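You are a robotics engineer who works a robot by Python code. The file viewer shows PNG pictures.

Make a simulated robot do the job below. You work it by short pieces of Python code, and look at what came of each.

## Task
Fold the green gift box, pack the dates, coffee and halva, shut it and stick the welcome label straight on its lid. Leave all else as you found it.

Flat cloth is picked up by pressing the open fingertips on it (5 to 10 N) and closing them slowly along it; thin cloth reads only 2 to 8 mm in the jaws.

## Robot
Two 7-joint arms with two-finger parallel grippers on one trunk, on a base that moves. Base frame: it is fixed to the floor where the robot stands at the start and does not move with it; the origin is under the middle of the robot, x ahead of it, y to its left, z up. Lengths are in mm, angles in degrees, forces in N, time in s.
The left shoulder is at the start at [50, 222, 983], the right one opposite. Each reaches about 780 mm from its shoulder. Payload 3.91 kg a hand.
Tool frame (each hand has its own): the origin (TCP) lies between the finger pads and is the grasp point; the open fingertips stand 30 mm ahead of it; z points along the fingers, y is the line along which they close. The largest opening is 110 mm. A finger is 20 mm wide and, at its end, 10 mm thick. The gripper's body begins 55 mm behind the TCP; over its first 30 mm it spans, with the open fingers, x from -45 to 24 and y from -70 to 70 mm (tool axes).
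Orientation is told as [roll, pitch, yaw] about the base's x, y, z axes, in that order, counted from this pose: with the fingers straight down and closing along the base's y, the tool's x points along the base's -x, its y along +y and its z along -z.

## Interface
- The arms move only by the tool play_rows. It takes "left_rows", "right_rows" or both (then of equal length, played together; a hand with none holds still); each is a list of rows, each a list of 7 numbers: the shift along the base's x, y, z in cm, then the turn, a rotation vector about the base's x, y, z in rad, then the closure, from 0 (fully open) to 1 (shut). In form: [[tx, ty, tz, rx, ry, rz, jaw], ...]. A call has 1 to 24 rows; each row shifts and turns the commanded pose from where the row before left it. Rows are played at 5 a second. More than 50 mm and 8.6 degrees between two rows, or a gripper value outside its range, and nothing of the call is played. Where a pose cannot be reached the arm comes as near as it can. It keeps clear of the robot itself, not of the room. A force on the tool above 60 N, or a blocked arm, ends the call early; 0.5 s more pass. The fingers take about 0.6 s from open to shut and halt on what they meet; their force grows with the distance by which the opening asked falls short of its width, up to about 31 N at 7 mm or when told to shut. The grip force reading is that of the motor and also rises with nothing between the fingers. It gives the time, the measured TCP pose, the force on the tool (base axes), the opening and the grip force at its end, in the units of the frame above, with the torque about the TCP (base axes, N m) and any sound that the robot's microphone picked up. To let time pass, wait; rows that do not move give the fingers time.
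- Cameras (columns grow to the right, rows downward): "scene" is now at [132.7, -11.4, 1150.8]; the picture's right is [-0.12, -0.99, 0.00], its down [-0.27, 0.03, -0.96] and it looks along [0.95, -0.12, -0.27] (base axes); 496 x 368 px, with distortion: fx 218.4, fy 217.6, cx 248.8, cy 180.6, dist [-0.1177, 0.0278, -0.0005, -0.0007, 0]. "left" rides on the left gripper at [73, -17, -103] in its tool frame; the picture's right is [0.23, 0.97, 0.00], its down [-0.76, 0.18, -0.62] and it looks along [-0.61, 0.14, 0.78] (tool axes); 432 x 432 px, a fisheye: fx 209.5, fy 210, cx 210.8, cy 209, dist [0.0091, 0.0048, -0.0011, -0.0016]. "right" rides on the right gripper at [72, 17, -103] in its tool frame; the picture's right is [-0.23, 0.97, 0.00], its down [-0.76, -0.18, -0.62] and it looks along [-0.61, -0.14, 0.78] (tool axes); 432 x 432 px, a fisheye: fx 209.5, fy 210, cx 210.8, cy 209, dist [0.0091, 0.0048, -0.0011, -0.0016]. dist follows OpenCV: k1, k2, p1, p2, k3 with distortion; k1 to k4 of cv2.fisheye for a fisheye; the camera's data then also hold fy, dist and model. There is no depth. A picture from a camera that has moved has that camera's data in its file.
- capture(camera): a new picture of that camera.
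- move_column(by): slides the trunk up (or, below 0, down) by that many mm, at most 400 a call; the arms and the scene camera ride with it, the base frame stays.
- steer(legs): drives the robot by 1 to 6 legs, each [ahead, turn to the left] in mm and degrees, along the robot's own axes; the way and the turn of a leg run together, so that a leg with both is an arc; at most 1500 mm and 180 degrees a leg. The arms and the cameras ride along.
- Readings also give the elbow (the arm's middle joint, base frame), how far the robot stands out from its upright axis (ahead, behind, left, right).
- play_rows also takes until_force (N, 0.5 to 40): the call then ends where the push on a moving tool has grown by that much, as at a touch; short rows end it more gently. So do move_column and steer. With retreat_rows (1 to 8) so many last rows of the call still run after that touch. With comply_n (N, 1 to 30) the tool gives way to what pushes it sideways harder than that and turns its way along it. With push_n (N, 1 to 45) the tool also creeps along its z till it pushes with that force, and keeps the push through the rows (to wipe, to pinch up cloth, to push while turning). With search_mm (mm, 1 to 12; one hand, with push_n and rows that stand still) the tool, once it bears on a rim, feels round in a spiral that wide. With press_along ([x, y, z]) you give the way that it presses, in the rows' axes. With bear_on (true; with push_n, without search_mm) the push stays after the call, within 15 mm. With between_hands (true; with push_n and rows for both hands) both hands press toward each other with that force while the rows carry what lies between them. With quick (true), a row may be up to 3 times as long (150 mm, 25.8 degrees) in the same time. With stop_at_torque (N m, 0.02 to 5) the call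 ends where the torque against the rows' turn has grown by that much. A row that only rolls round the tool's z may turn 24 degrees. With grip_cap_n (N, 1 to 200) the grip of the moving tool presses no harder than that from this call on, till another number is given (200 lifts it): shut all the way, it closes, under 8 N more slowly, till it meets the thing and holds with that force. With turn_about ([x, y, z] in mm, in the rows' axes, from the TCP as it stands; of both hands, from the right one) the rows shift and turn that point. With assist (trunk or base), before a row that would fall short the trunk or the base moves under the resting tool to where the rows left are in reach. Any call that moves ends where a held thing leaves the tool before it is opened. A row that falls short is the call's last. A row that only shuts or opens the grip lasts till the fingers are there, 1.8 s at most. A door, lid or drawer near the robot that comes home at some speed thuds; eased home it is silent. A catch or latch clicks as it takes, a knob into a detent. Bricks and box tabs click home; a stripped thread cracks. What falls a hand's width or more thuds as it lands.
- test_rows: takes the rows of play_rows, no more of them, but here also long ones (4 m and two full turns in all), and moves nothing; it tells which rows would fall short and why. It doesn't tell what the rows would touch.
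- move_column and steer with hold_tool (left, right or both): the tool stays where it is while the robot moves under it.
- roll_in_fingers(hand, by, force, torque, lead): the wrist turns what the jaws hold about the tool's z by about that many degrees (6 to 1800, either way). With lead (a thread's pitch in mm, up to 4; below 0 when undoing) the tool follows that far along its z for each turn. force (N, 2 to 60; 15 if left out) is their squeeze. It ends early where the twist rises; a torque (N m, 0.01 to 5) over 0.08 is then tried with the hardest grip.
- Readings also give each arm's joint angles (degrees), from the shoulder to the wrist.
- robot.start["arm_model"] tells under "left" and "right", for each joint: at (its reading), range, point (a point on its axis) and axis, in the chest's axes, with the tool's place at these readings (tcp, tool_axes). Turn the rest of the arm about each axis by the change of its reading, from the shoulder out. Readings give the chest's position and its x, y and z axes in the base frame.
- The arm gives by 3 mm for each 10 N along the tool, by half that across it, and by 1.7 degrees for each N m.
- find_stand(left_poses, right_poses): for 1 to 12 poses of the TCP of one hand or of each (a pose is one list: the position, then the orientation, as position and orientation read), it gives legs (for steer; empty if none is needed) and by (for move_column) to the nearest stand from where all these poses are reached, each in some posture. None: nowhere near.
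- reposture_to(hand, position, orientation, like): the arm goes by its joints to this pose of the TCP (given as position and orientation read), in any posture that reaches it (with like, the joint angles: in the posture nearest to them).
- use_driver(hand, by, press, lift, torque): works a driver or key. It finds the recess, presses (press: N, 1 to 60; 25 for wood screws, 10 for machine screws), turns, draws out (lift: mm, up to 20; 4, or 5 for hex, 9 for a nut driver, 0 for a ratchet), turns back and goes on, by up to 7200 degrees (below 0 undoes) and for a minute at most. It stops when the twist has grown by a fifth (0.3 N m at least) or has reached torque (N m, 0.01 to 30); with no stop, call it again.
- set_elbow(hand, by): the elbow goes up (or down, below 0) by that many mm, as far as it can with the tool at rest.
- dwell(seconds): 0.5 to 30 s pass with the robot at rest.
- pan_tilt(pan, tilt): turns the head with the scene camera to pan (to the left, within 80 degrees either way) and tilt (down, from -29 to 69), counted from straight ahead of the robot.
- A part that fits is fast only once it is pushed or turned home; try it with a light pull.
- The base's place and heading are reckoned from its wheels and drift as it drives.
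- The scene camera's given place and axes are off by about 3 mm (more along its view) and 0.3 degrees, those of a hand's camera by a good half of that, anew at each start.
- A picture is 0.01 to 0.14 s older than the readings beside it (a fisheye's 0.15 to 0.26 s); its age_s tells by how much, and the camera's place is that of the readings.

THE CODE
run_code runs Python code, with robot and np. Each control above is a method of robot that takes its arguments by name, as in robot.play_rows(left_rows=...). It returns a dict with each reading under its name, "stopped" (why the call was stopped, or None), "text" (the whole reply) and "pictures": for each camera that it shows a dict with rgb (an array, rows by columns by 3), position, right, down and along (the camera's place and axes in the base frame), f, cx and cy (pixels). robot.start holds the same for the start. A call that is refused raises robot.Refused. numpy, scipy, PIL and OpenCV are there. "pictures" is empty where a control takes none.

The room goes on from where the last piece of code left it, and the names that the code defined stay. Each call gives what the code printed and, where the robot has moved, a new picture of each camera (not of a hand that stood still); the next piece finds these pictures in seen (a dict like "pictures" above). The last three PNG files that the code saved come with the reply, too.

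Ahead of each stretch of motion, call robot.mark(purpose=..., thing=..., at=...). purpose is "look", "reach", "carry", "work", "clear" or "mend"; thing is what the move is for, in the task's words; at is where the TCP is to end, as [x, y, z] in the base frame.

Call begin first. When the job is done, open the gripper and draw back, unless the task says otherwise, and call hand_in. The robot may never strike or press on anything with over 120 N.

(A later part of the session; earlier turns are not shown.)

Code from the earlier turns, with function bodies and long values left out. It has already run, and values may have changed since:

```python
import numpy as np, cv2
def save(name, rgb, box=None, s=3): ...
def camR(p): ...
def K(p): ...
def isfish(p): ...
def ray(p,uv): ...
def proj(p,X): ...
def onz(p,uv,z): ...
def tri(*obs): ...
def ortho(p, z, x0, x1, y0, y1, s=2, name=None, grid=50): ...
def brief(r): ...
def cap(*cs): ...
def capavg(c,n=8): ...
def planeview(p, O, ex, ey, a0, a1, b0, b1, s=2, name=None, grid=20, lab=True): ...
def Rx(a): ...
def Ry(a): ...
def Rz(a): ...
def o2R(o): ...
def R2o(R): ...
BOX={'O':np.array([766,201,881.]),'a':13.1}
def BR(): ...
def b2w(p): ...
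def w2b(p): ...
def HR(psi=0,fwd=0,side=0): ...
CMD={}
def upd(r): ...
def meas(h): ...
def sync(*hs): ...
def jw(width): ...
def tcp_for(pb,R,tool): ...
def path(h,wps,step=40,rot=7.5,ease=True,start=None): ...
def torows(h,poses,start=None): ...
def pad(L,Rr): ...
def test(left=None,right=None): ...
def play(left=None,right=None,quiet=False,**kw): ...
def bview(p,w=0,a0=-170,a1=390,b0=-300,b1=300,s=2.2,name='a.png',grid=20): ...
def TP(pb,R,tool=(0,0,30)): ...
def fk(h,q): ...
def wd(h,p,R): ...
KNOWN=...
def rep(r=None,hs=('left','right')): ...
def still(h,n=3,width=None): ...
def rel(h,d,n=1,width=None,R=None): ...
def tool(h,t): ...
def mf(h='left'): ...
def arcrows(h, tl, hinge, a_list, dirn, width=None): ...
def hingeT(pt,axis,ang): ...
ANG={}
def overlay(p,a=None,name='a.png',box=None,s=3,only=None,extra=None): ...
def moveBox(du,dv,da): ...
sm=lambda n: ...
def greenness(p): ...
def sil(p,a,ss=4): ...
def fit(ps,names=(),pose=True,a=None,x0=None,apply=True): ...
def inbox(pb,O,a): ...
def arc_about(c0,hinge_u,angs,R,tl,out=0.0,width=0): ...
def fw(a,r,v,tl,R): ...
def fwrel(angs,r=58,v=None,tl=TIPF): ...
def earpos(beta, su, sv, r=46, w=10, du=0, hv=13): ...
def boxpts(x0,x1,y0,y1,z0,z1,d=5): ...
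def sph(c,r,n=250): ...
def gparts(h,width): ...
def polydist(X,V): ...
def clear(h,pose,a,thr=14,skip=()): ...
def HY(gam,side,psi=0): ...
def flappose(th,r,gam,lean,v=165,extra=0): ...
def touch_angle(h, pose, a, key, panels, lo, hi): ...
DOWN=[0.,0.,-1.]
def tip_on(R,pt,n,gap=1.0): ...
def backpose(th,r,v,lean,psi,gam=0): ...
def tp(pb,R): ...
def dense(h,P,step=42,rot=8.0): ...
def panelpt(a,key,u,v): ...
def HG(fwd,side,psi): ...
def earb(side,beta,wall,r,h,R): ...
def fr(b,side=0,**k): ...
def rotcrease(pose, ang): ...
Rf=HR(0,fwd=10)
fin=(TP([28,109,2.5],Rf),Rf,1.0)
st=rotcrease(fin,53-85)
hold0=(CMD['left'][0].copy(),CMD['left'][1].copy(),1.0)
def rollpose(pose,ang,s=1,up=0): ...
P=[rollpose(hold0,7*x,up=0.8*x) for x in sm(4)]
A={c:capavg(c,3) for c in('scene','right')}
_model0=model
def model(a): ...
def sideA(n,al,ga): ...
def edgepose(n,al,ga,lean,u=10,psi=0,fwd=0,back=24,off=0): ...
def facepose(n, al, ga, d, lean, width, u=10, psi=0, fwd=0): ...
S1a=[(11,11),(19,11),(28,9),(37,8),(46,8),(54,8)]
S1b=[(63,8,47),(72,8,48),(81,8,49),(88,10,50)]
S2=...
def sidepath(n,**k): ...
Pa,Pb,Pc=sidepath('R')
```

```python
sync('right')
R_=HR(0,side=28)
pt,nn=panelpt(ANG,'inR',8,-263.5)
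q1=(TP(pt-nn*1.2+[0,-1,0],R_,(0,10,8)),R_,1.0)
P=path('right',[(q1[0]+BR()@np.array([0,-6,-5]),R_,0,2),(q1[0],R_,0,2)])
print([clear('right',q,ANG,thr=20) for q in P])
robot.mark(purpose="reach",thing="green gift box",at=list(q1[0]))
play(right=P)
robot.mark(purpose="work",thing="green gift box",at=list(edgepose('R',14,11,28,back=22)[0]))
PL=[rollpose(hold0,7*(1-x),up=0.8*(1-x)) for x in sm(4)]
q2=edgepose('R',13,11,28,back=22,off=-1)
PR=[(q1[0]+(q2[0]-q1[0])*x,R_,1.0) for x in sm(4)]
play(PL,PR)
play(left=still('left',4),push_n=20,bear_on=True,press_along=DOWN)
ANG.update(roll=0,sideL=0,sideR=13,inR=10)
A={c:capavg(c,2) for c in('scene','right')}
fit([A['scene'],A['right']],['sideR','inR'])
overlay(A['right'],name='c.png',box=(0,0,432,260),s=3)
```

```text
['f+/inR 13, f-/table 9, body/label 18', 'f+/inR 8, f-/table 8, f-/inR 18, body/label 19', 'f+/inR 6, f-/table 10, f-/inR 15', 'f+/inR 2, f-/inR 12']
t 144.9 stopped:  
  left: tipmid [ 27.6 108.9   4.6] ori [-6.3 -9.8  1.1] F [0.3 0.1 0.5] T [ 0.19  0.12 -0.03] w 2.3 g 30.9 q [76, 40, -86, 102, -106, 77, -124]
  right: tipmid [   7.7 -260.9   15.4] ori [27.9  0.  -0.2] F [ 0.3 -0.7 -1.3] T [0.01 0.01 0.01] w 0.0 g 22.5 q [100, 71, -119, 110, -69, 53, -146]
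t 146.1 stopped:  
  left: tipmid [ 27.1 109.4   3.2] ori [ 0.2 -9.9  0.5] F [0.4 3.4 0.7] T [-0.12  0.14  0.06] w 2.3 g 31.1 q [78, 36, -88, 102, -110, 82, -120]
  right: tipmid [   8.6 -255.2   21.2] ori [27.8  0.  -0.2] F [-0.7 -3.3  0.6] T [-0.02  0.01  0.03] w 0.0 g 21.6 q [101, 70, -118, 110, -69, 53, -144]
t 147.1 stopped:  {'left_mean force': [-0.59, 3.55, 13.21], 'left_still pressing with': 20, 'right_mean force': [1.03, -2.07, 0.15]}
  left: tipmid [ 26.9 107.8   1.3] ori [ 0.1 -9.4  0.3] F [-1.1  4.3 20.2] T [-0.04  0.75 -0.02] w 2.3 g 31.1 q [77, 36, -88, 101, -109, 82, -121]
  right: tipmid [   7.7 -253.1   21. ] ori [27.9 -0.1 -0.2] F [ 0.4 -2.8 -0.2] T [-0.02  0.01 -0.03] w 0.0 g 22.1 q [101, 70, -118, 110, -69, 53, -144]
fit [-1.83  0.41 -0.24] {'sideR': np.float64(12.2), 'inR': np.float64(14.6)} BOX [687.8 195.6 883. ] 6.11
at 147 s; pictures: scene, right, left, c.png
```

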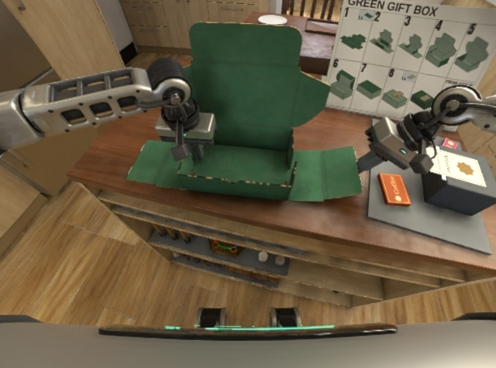

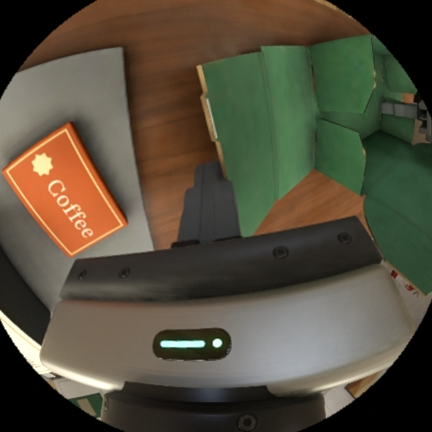

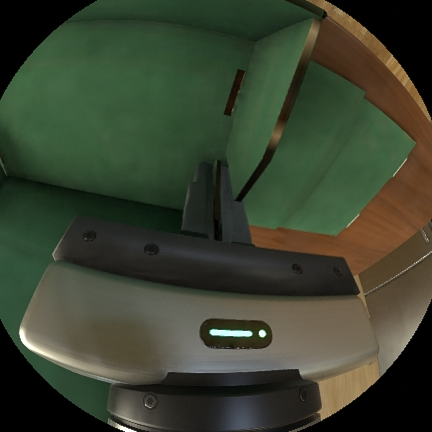

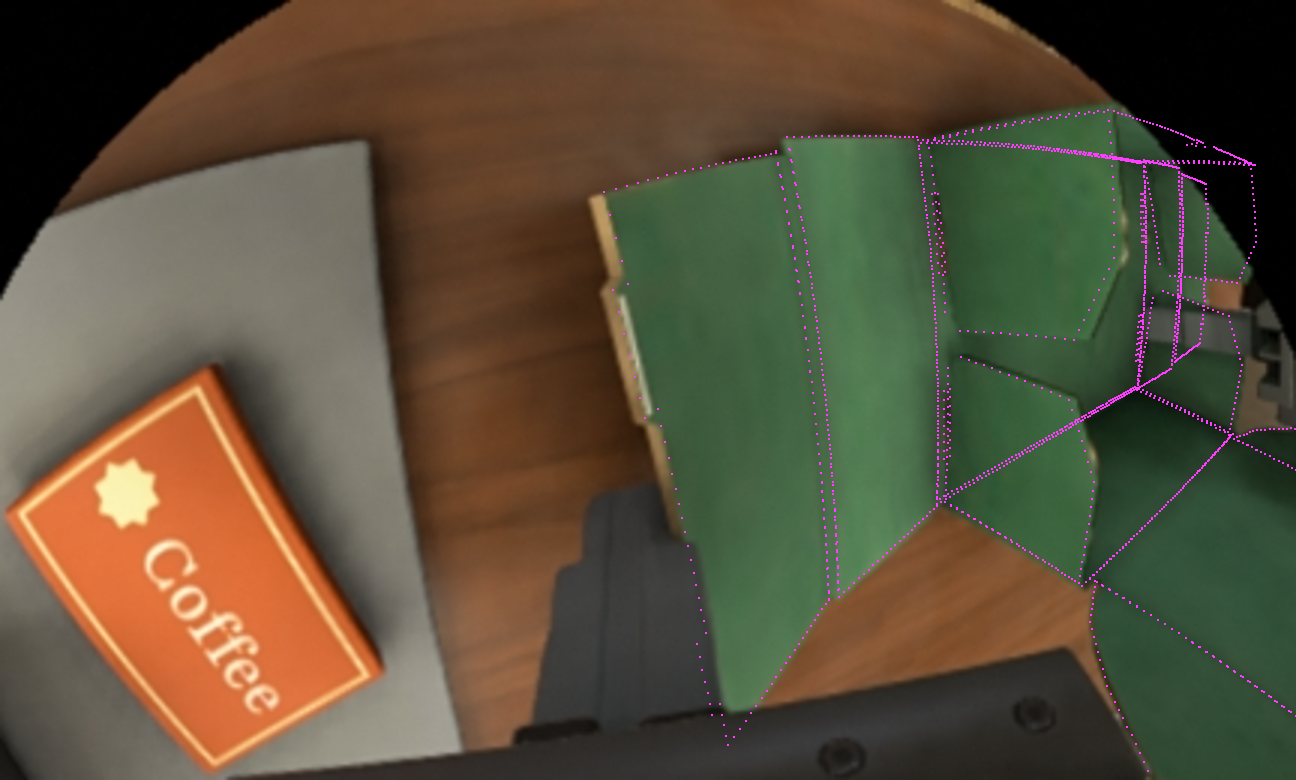

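```python
S1a=[(19,13,23),(27,12,22),(36,10,21),(45,9,20),(53,9,19)]
S1b=[(62,9,52),(71,9,53),(80,9,54),(88,10,54)]
Pa=[edgepose('R',a,g,28,back=b) for a,g,b in S1a]+[facepose('R',a,g,d,28,0) for a,g,d in S1b]
robot.mark(purpose="work",thing="green gift box",at=list(Pa[-1][0]))
play(right=Pa+[Pa[-1]]*2); print(mf('right'))
ANG.update(sideR=86,inR=14,earfR=88,earbR=88)
A={c:capavg(c,2) for c in('scene','right','left')}
fit([A['scene'],A['right']],['sideR','inR'])
overlay(A['scene'],box=(120,0,380,230),s=5); overlay(A['right'],name='c.png',box=(0,0,432,260),s=3)
```

```text
t 150.2 stopped:  {'left_mean force': [-1.2, 4.13, 19.55], 'left_still pressing with': 20, 'right_mean force': [-0.25, -0.6, 0.01]}
  left: tipmid [ 28.3 106.9   1.3] ori [ 0.1 -9.4  0.3] F [ 0.1  4.1 19.3] T [-0.02  0.71 -0.13] w 2.3 g 31.2 q [77, 36, -88, 101, -109, 82, -121]
  right: tipmid [   9.2 -117.7  130.3] ori [27.9 -0.1 -0. ] F [ 0.  -0.5  1.1] T [ 0.03  0.03 -0.01] w 0.0 g 22.0 q [112, 49, -111, 112, -66, 56, -118]
[-0.31242711 -0.56999062  0.01      ]
fit [-0.91 -1.65 -0.61] {'sideR': np.float64(91.4), 'inR': np.float64(14.6)} BOX [687.1 193.9 883. ] 5.5
at 150 s; pictures: scene, right, a.png, c.png
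```

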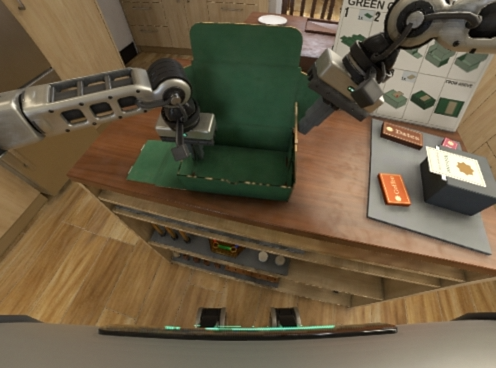

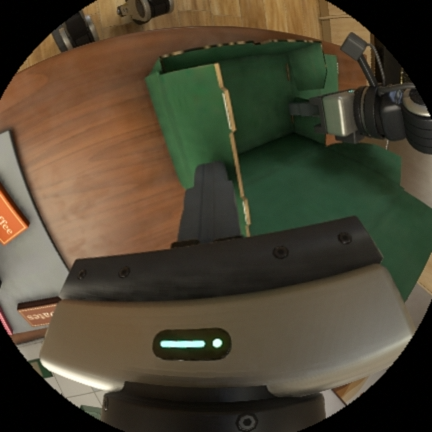

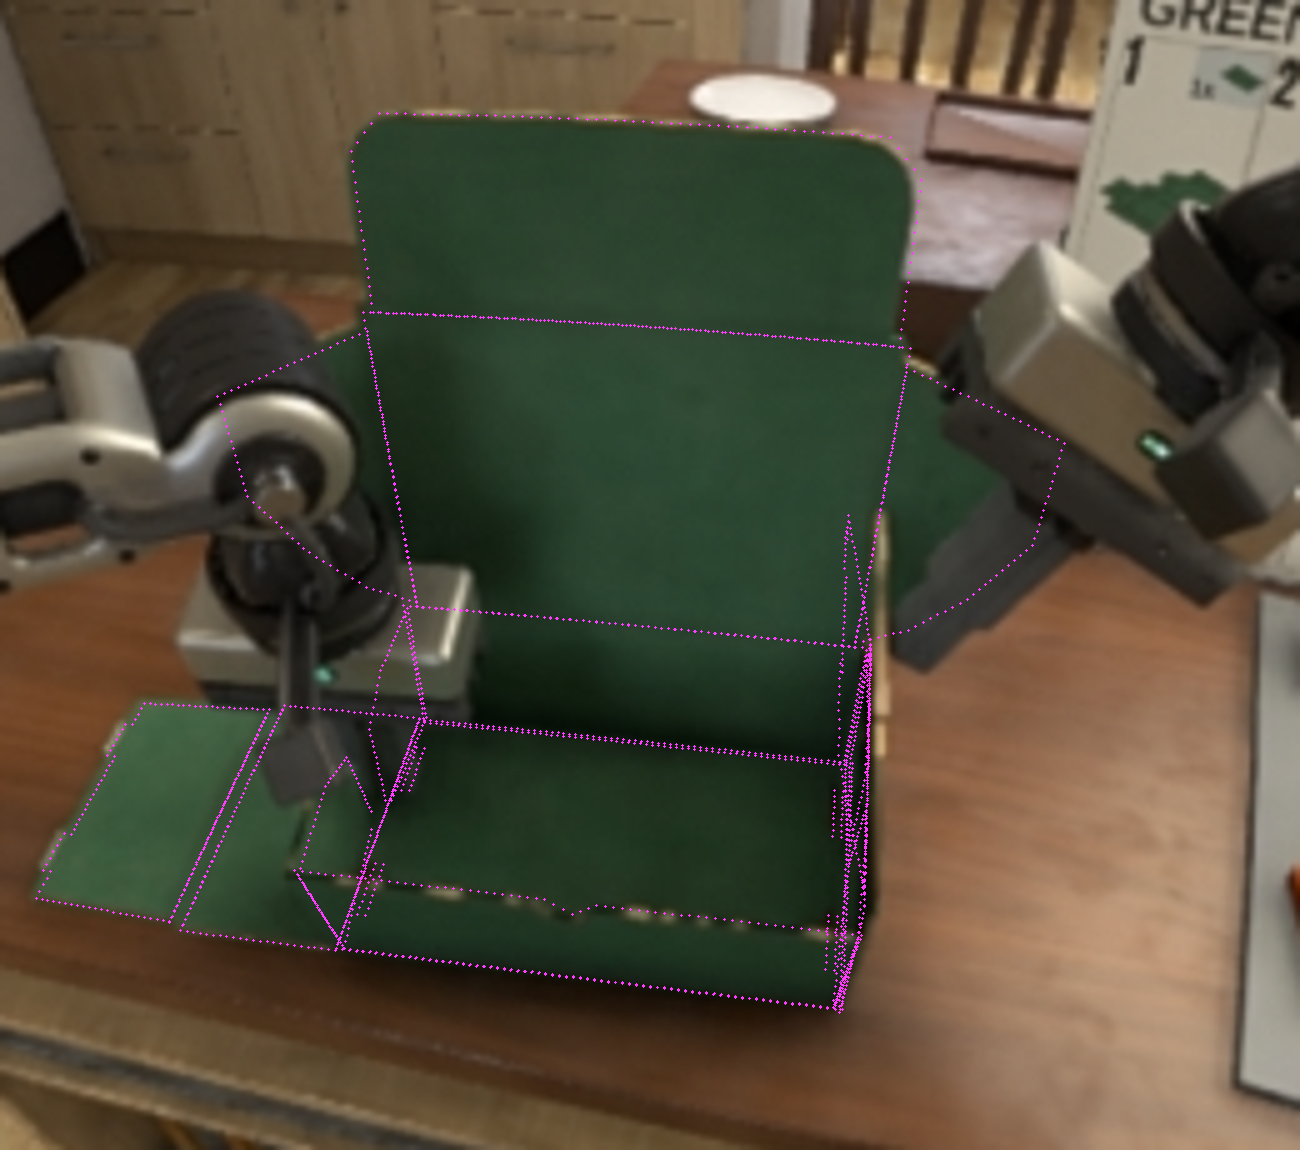

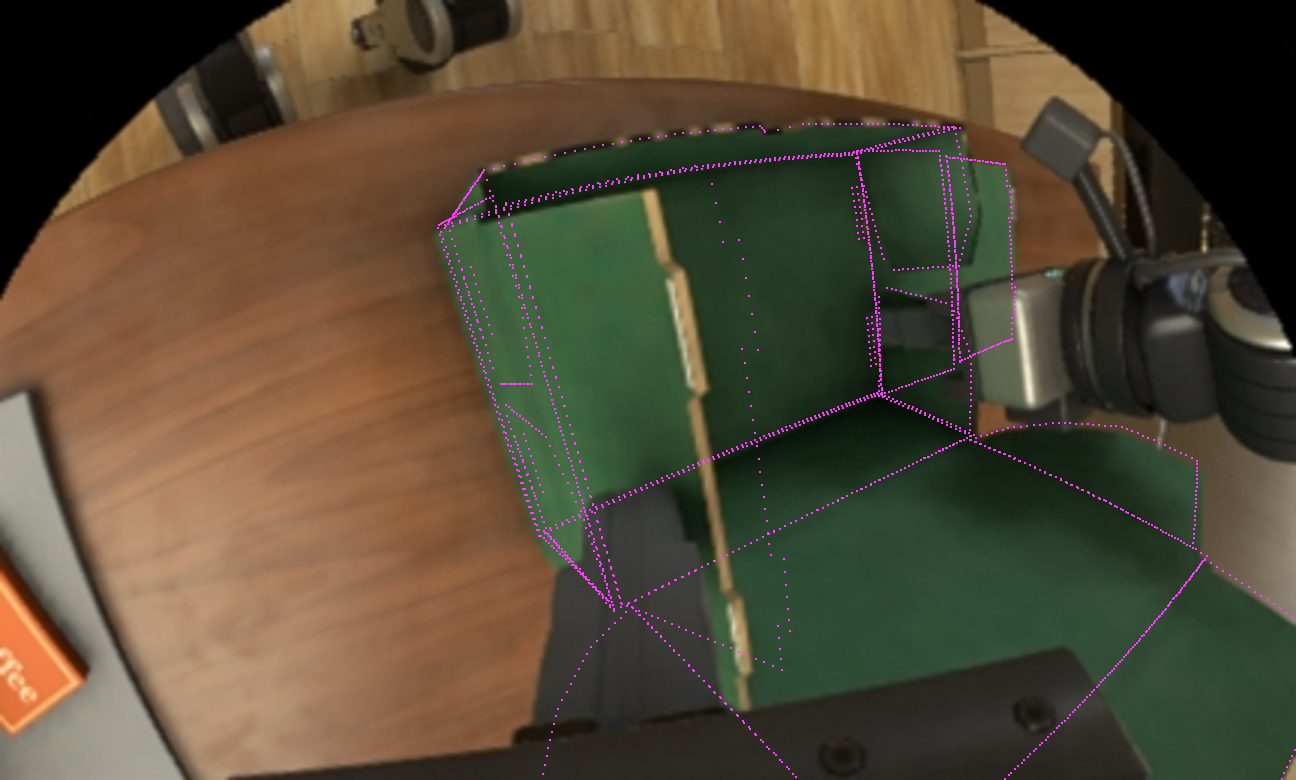

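```python
BOX['O']=np.array([687.5,195.0,883.]); BOX['a']=5.9; ANG.update(sideR=88,inR=10)
S2=[(89,24,54,28,0),(89,38,54,27,26),(89,51,54,25,54),(89,64,54,20,72),(89,78,44,13,70),(89,92,45,8,68),(89,106,46,4,63),(89,119,47,1,56),(89,131,48,0,49)]
Pc=[facepose('R',a,g,d,l,w) for a,g,d,l,w in S2]
for x,q in zip(S2,Pc):
    w=110*(1-q[2]); print(x,'inner pad',np.round(w2b(q[0]+q[1]@np.array([0,w/2,30]))[1:]),'outer pad',np.round(w2b(q[0]+q[1]@np.array([0,-w/2,30]))[1:]))
Pc=dense('right',Pc)
robot.mark(purpose="work",thing="green gift box",at=list(Pc[-1][0]))
play(right=Pc+[Pc[-1]]*2); print(mf('right'))
ANG.update(sideR=88,inR=131)
A={c:capavg(c,2) for c in('scene','right','left')}
overlay(A['scene'],box=(120,0,380,230),s=5); overlay(A['right'],name='c.png',box=(0,0,432,260),s=3)
```

```text
(89, 24, 54, 28, 0) inner pad [-100.  126.] outer pad [-100.  126.]
(89, 38, 54, 27, 26) inner pad [-88. 119.] outer pad [-111.  108.]
(89, 51, 54, 25, 54) inner pad [-78. 111.] outer pad [-127.   88.]
(89, 64, 54, 20, 72) inner pad [-71. 102.] outer pad [-139.   77.]
(89, 78, 44, 13, 70) inner pad [-66.  90.] outer pad [-134.   74.]
(89, 92, 45, 8, 68) inner pad [-63.  79.] outer pad [-130.   69.]
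(89, 106, 46, 4, 63) inner pad [-63.  67.] outer pad [-125.   63.]
(89, 119, 47, 1, 56) inner pad [-65.  56.] outer pad [-121.   55.]
(89, 131, 48, 0, 49) inner pad [-69.  47.] outer pad [-118.   47.]
t 152.5 stopped:  {'left_mean force': [-0.27, 4.16, 19.03], 'left_still pressing with': 20, 'right_mean force': [-0.32, -0.14, 3.24]}
  left: tipmid [ 28.3 107.7   1.3] ori [ 0.1 -9.4  0.5] F [ 0.3  3.8 18.6] T [-0.07  0.71 -0.1 ] w 2.3 g 31.1 q [77, 36, -88, 101, -109, 82, -121]
  right: tipmid [  9.9 -93.9  49.3] ori [ 0.1 -0.2  0. ] F [ 0.  -1.5  3.5] T [ 0.12  0.02 -0.01] w 49.4 g 0.0 q [110, 23, -120, 101, -75, 66, -102]
[-0.33269586 -0.10636478  3.24      ]
at 153 s; pictures: scene, right, a.png, c.png
```

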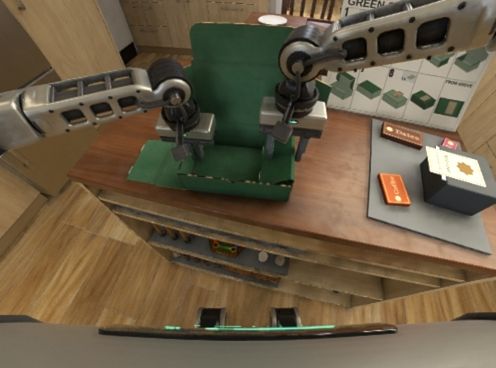

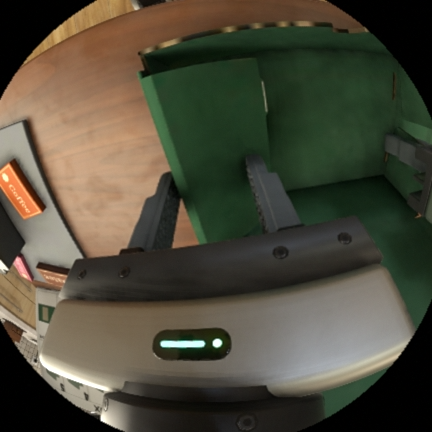

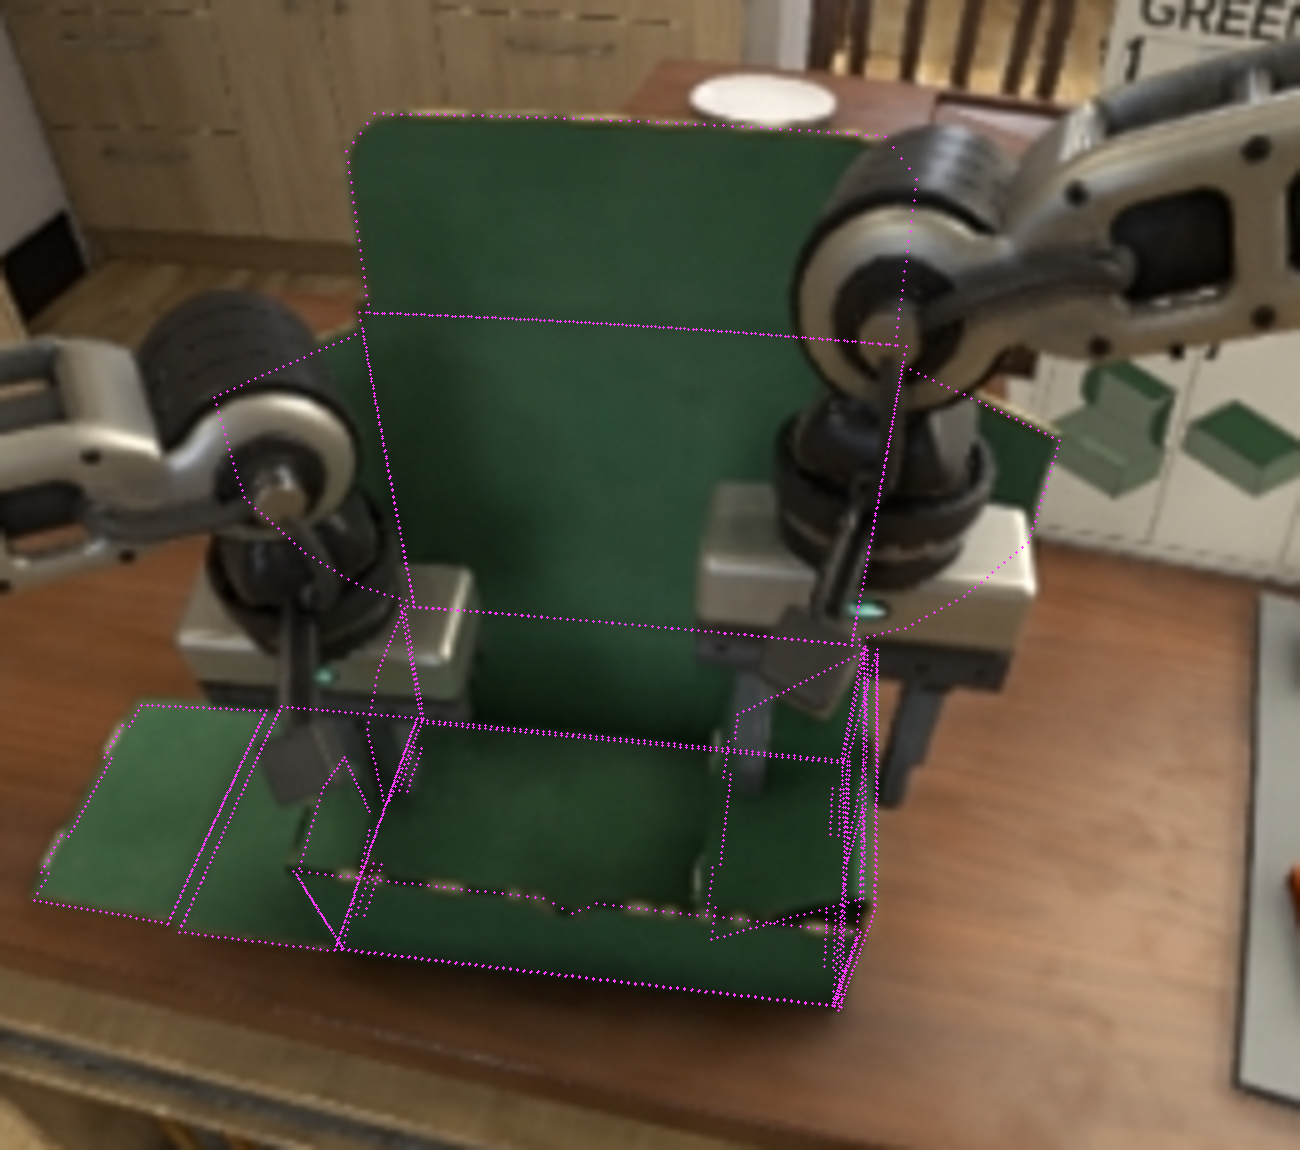

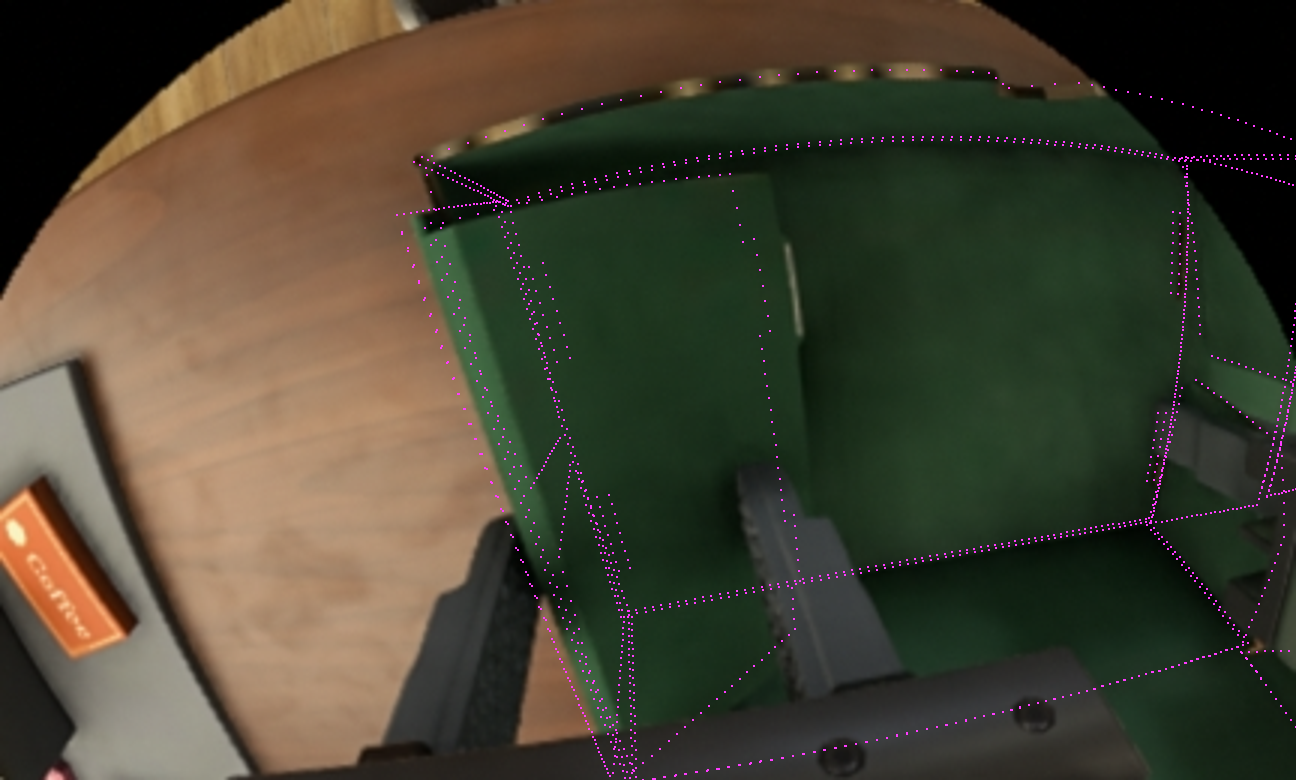

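```python
Rv=HR(0)
def pinch(vc,w,width,u=10): return (TP([u,vc,w],Rv),Rv,jw(width))
P=[pinch(-95.5,39,39),pinch(-99,32,30),pinch(-102.5,27,22),pinch(-105.5,24,15),pinch(-107.5,22,9),pinch(-107.7,21,0)]
robot.mark(purpose="work",thing="green gift box",at=list(P[-1][0]))
r=play(right=P+[P[-1]]*3); print(mf('right')); print(r['text'][-600:])
ANG.update(sideR=90,inR=180,earfR=90,earbR=90)
A={c:capavg(c,2) for c in('scene','right','left')}
overlay(A['scene'],box=(120,0,380,230),s=5); overlay(A['left'],name='b.png',box=(0,0,432,260),s=3); overlay(A['right'],name='c.png',box=(0,0,432,260),s=3)
```

```text
t 154.4 stopped:  {'left_mean force': [2.73, 4.72, 19.19], 'left_still pressing with': 20, 'right_mean force': [-2.04, -10.42, 28.07]}
  left: tipmid [ 28.2 107.7   1.3] ori [ 0.2 -9.5  0.6] F [ 4.1  4.6 18.1] T [-0.04  0.86 -0.13] w 2.3 g 30.9 q [77, 35, -88, 100, -109, 82, -121]
  right: tipmid [   9.9 -110.5   33.2] ori [-0.1 -0.6 -0.2] F [-3.5 -9.7 26.8] T [ 0.04 -0.    0.01] w 8.7 g 30.4 q [109, 24, -122, 103, -77, 64, -102]
[ -3.10029198 -10.15510658  28.07      ]
 -10.0, 26.8]
right_mean force: [-2.04, -10.42, 28.07]
right_ft_torque: [0.04, 0.0, 0.01]
right_width: 8.7
right_grip_force: 30.4
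right_joint angles: [109.4, 24.4, -122.4, 102.7, -76.9, 63.6, -102.0]
right_elbow: [660.4, -168.0, 1261.8]
right joints allow a turn about the tool's z of: [280.0, -70.0]
trunk travel left (down, up): [-420.0, 63.0]
robot x, y, heading: [277.1, 74.6, 13.6]
stands out: [501.0, 293.0, 438.0, 398.0]
chest position: [275.0, 77.1, 1177.2]
chest axes: [[0.9723, 0.2337, 0.0034], [-0.2337, 0.9723, 0.0006], [-0.0032, -0.0013, 1.0]]
head pan, tilt: [0.0, 55.0]
stops so far: 1
at 154 s; pictures: scene, right, a.png, b.png, c.png
```

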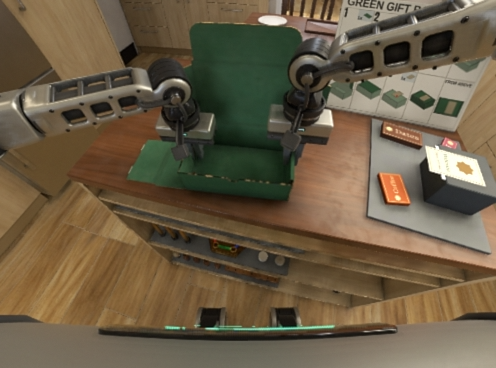

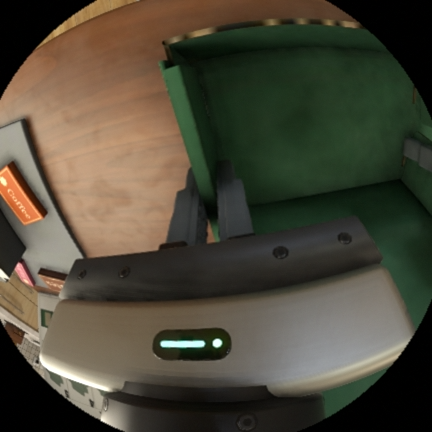

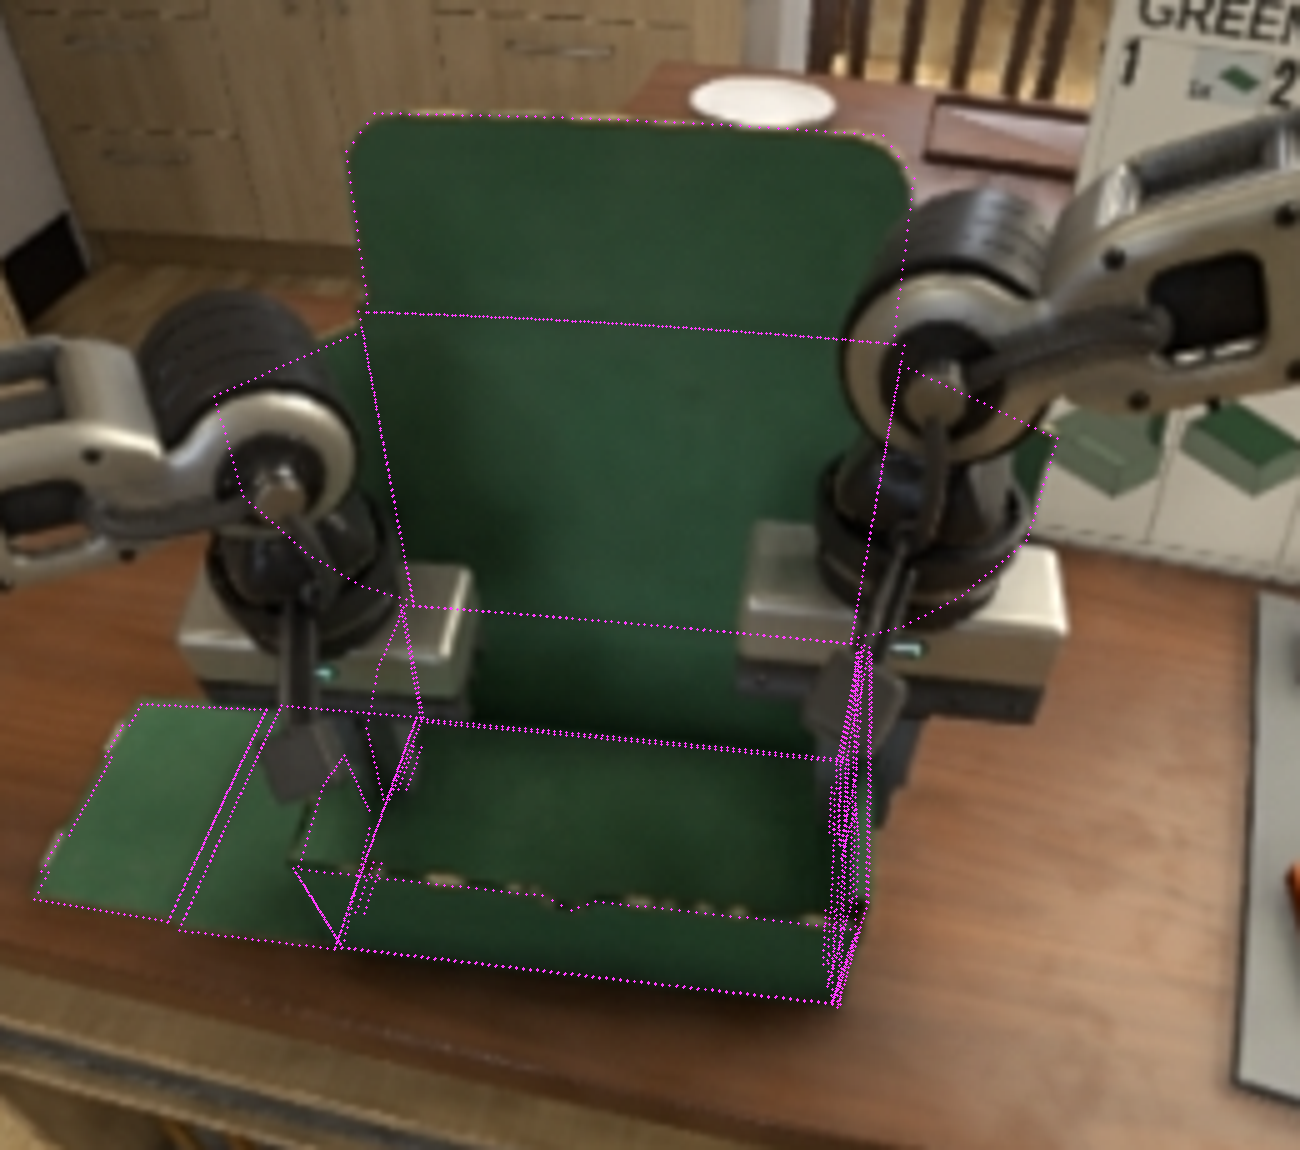

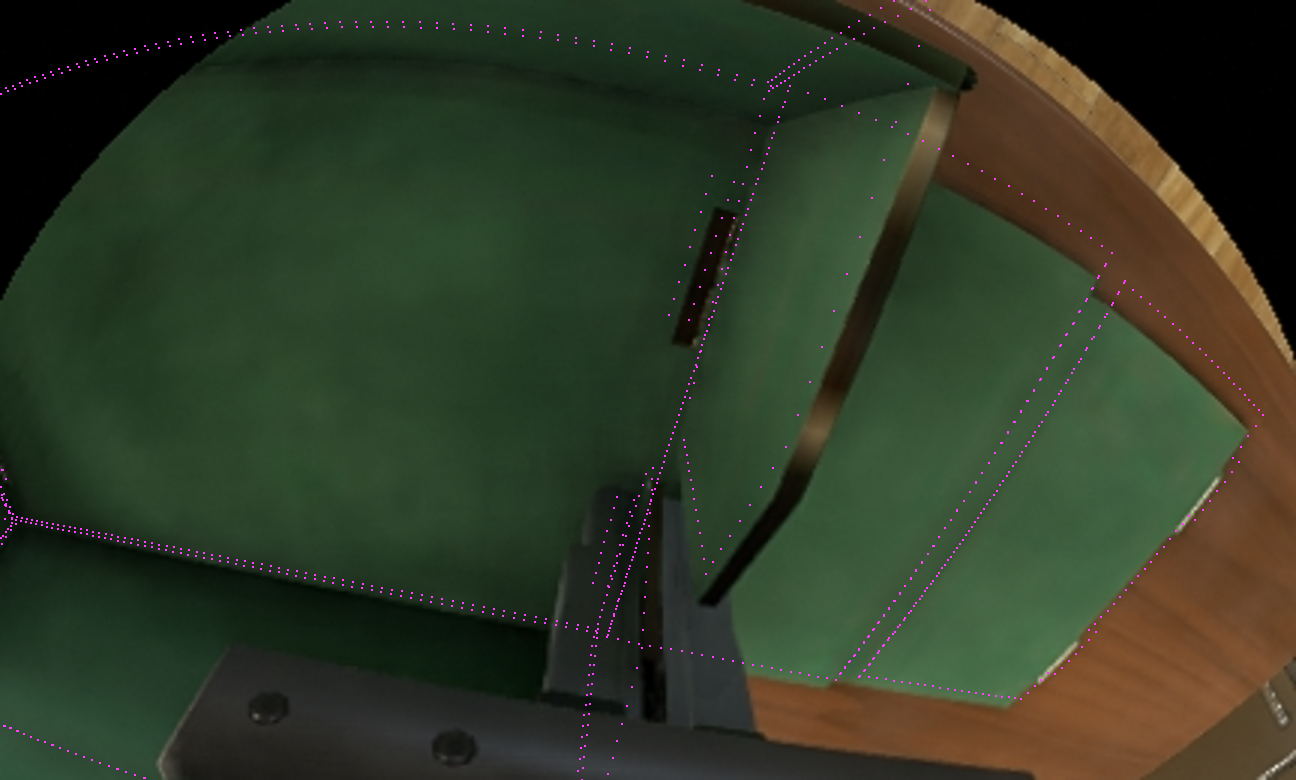

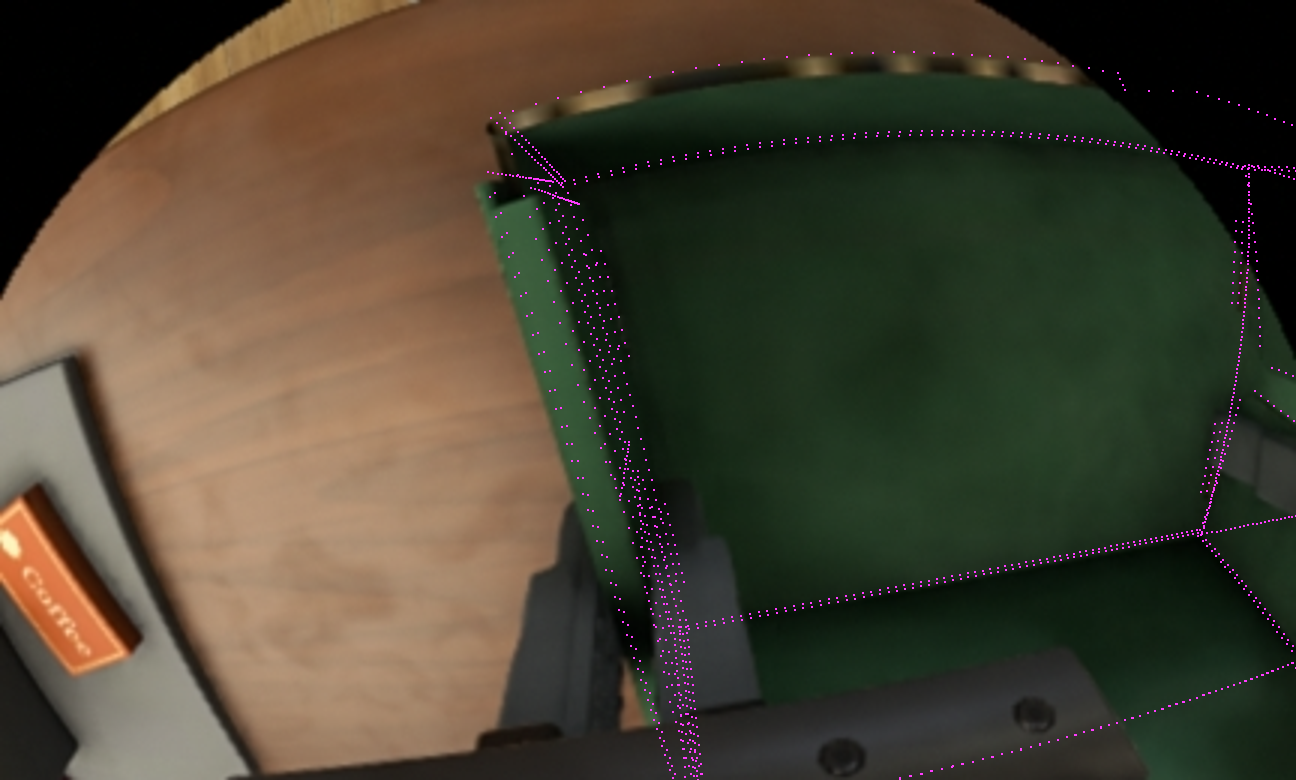

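```python
print(r['text'][:700]); print([k for k in r if k not in KNOWN])
A={c:capavg(c,8) for c in('right','left','scene')}
def gam(rgb,g=0.55): return (255*(np.asarray(rgb,float)/255)**g).astype(np.uint8)
save('a.png',gam(A['right']['rgb']),(150,40,270,200),7)
save('b.png',gam(A['scene']['rgb']),(250,130,320,210),12)
```

```text
t: 154.4
left_position: [699.6, 304.4, 913.9]
left_orientation: [0.2, -9.5, 6.5]
left_contact_force: [3.6, 5.0, 18.1]
left_mean force: [2.73, 4.72, 19.19]
left_still pressing with: 20
left_ft_torque: [-0.13, 0.85, -0.13]
left_width: 2.3
left_grip_force: 30.9
left_joint angles: [77.2, 35.4, -88.2, 100.5, -109.3, 81.6, -121.0]
left_elbow: [479.5, 514.5, 1121.2]
right_position: [708.4, 86.1, 946.2]
right_orientation: [-0.1, -0.6, 5.7]
right_contact_force: [-2.5, -10.0, 26.8]
right_mean force: [-2.04, -10.42, 28.07]
right_ft_torque: [0.04, 0.0, 0.01]
right_width: 8.7
right_grip_force: 30.4
right_joint angles: [109.4, 24.4, -122.4, 102.7, -76.9, 63.6, -102.0]
right_elbow: [660.4, -168.0, 1261.8]

['left_mean force', 'left_still pressing with', 'right_mean force']
at 154 s; pictures: a.png, b.png
```

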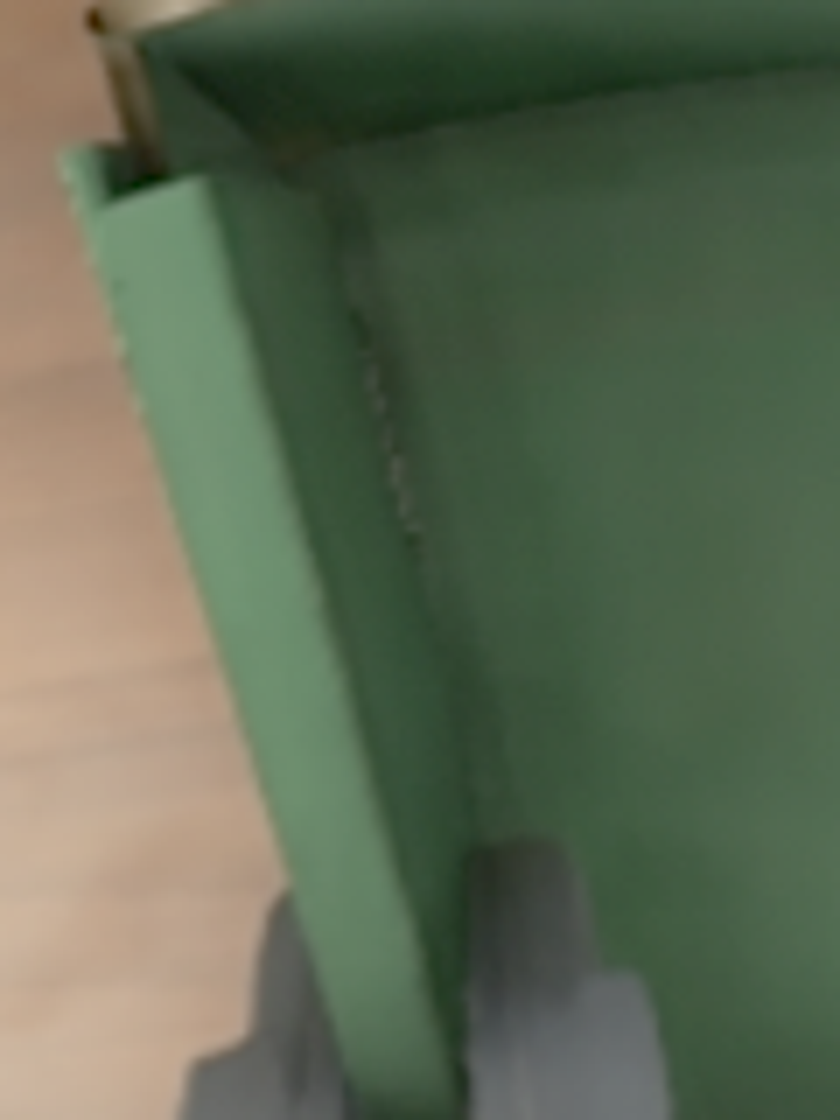

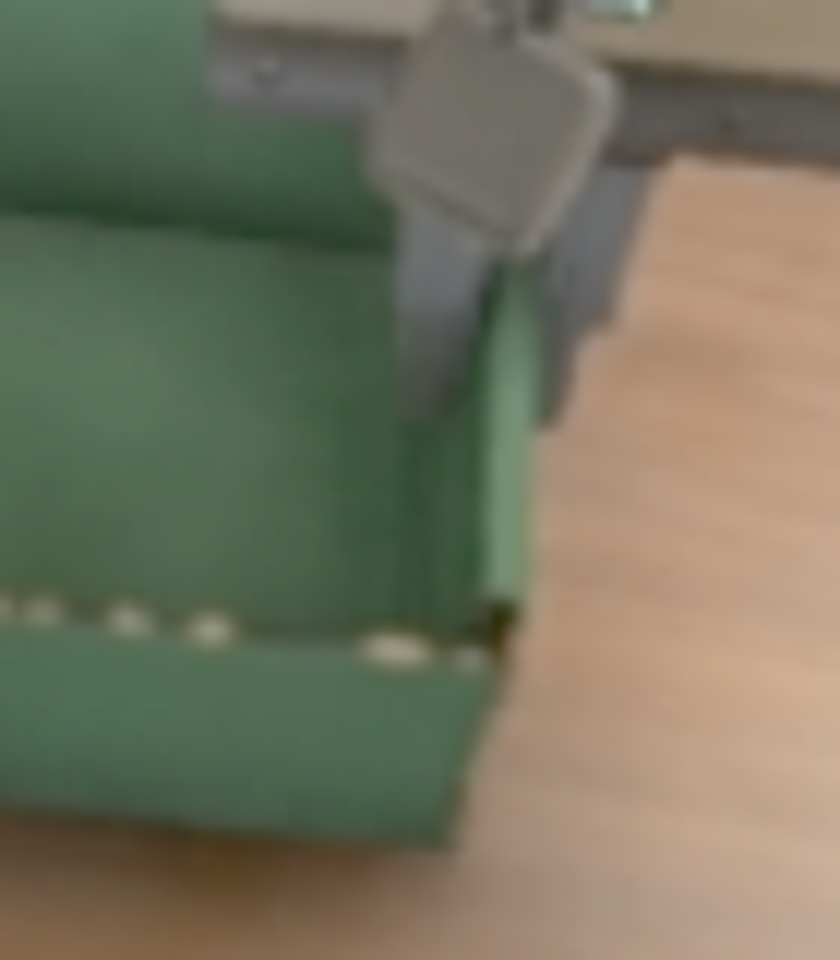

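```python
def snd(r): 
    s=[l for l in r['text'].split('\n') if any(w in l.lower() for w in('sound','click','thud','crack','heard','micro'))]
    if s: print('   SOUND',s)
_rep0=rep
def rep(r=None,hs=('left','right')):
    _rep0(r,hs)
    if r is not None: snd(r)
play(right=rel('right',[0.5,-3,10],2))
r=play(right=rel('right',[0,0,0],2,width=13)+still('right',2,width=13))
A={c:capavg(c,6) for c in('right',)}
save('a.png',gam(A['right']['rgb']),(150,40,270,200),7)
```

```text
t 155.0 stopped:  {'left_still pressing with': 20}
  left: tipmid [ 28.2 107.7   1.3] ori [ 0.1 -9.5  0.6] F [-0.   1.9 20.7] T [ 0.02  0.76 -0.08] w 2.3 g 30.5 q [77, 35, -88, 101, -109, 82, -121]
  right: tipmid [   9.9 -110.6   33.2] ori [-0.1 -0.6 -0.2] F [-1.7 -0.7  4.6] T [ 0.12 -0.22 -0.06] w 8.3 g 31.1 q [110, 25, -122, 103, -77, 64, -102]
t 156.6 stopped:  {'left_mean force': [-1.41, 3.47, 20.11], 'left_still pressing with': 20, 'right_mean force': [-0.17, 1.4, 0.53]}
  left: tipmid [ 28.2 107.7   1.3] ori [ 0.1 -9.5  0.5] F [-0.6  2.4 21.2] T [-0.04  0.72 -0.1 ] w 2.3 g 30.7 q [77, 36, -88, 101, -109, 82, -121]
  right: tipmid [   9.8 -110.    33.2] ori [ 0.1 -0.5 -0.1] F [-0.   1.7 -0.3] T [0.03 0.01 0.03] w 13.0 g 1.4 q [110, 25, -122, 103, -77, 63, -102]
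at 157 s; pictures: scene, right, a.png
```

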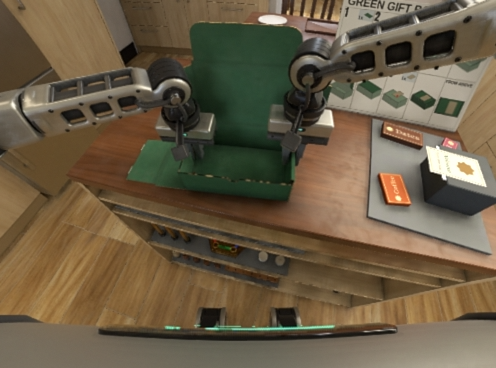

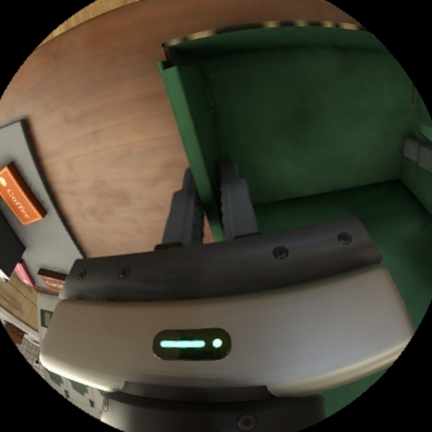

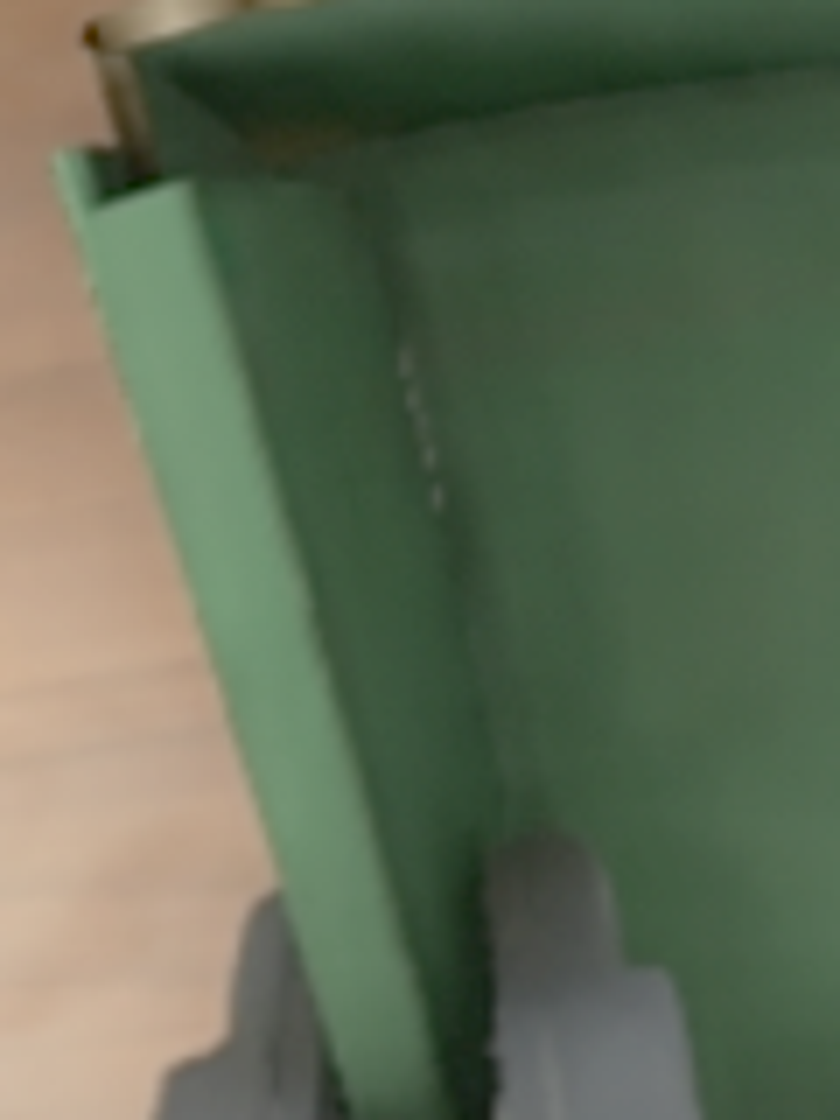

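```python
moveBox(3,0,0); sync('right')
Rp=HR(0,fwd=27,side=-4)
q=(TP([40,-110.3,17],Rp),Rp,jw(13))
P=path('right',[(q[0],q[1],13,5)])
for x in P: print(np.round(w2b(x[0]+30*x[1][:,2])),clear('right',x,{**ANG,'front':84},thr=16,skip=('sideR','inR','earbR','earfR')))
for dz in(5,8): print(clear('right',(q[0]-np.array([0,0,dz]),q[1],q[2]),{**ANG,'front':84},thr=16,skip=('sideR','inR','earbR','earfR')))
t=test(right=P)
```

```text
[  14. -110.   29.] f+/brR 1, f-/brR 5
[  20. -110.   26.] f+/brR 2, f-/brR 4
[  27. -110.   23.] f+/brR 3, f-/brR 3
[  34. -110.   20.] f+/base 15, f+/brR 4, f-/brR 2
[  40. -110.   17.] f+/base 11, f+/brR 5, f-/base 14, f-/brR 2, body/brR 9
f+/table 9, f+/base 6, f+/brR 5, f-/base 10, f-/brR 1, body/brR 4, cam/front 14
f+/table 6, f+/base 3, f+/brR 5, f-/table 7, f-/base 7, f-/brR 1, body/brR 1, cam/front 11
every row is in reach
at 157 s; pictures: scene
```

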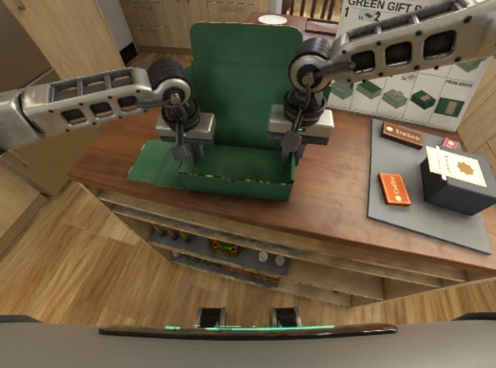

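```python
Rp=HR(0,fwd=28.5,side=-4)
P=path('right',[(TP([41,-110.3,19],Rp),Rp,13,5)])
robot.mark(purpose="work",thing="green gift box",at=list(TP([41,-111,12],Rp)))
r=play(right=P+[P[-1]]*2); print(mf('right'))
A={c:capavg(c,4) for c in('right',)}
save('a.png',gam(A['right']['rgb']),(130,20,290,220),5)
```

```text
t 158.1 stopped:  {'left_mean force': [-1.16, 3.18, 20.56], 'left_still pressing with': 20, 'right_mean force': [-0.54, -0.15, 1.83]}
  left: tipmid [ 25.3 107.7   1.3] ori [ 0.1 -9.5  0.6] F [-0.7  2.8 20.4] T [-0.01  0.7  -0.1 ] w 2.3 g 30.7 q [77, 36, -88, 101, -109, 82, -121]
  right: tipmid [  40.5 -113.4   17.4] ori [ -4.8 -28.2   2.2] F [ 1.1 -0.6  1. ] T [ 0.06 -0.04  0.03] w 13.1 g 1.4 q [110, 18, -129, 115, -115, 64, -69]
[-0.5525584  -0.09369745  1.83      ]
at 158 s; pictures: scene, right, a.png
```

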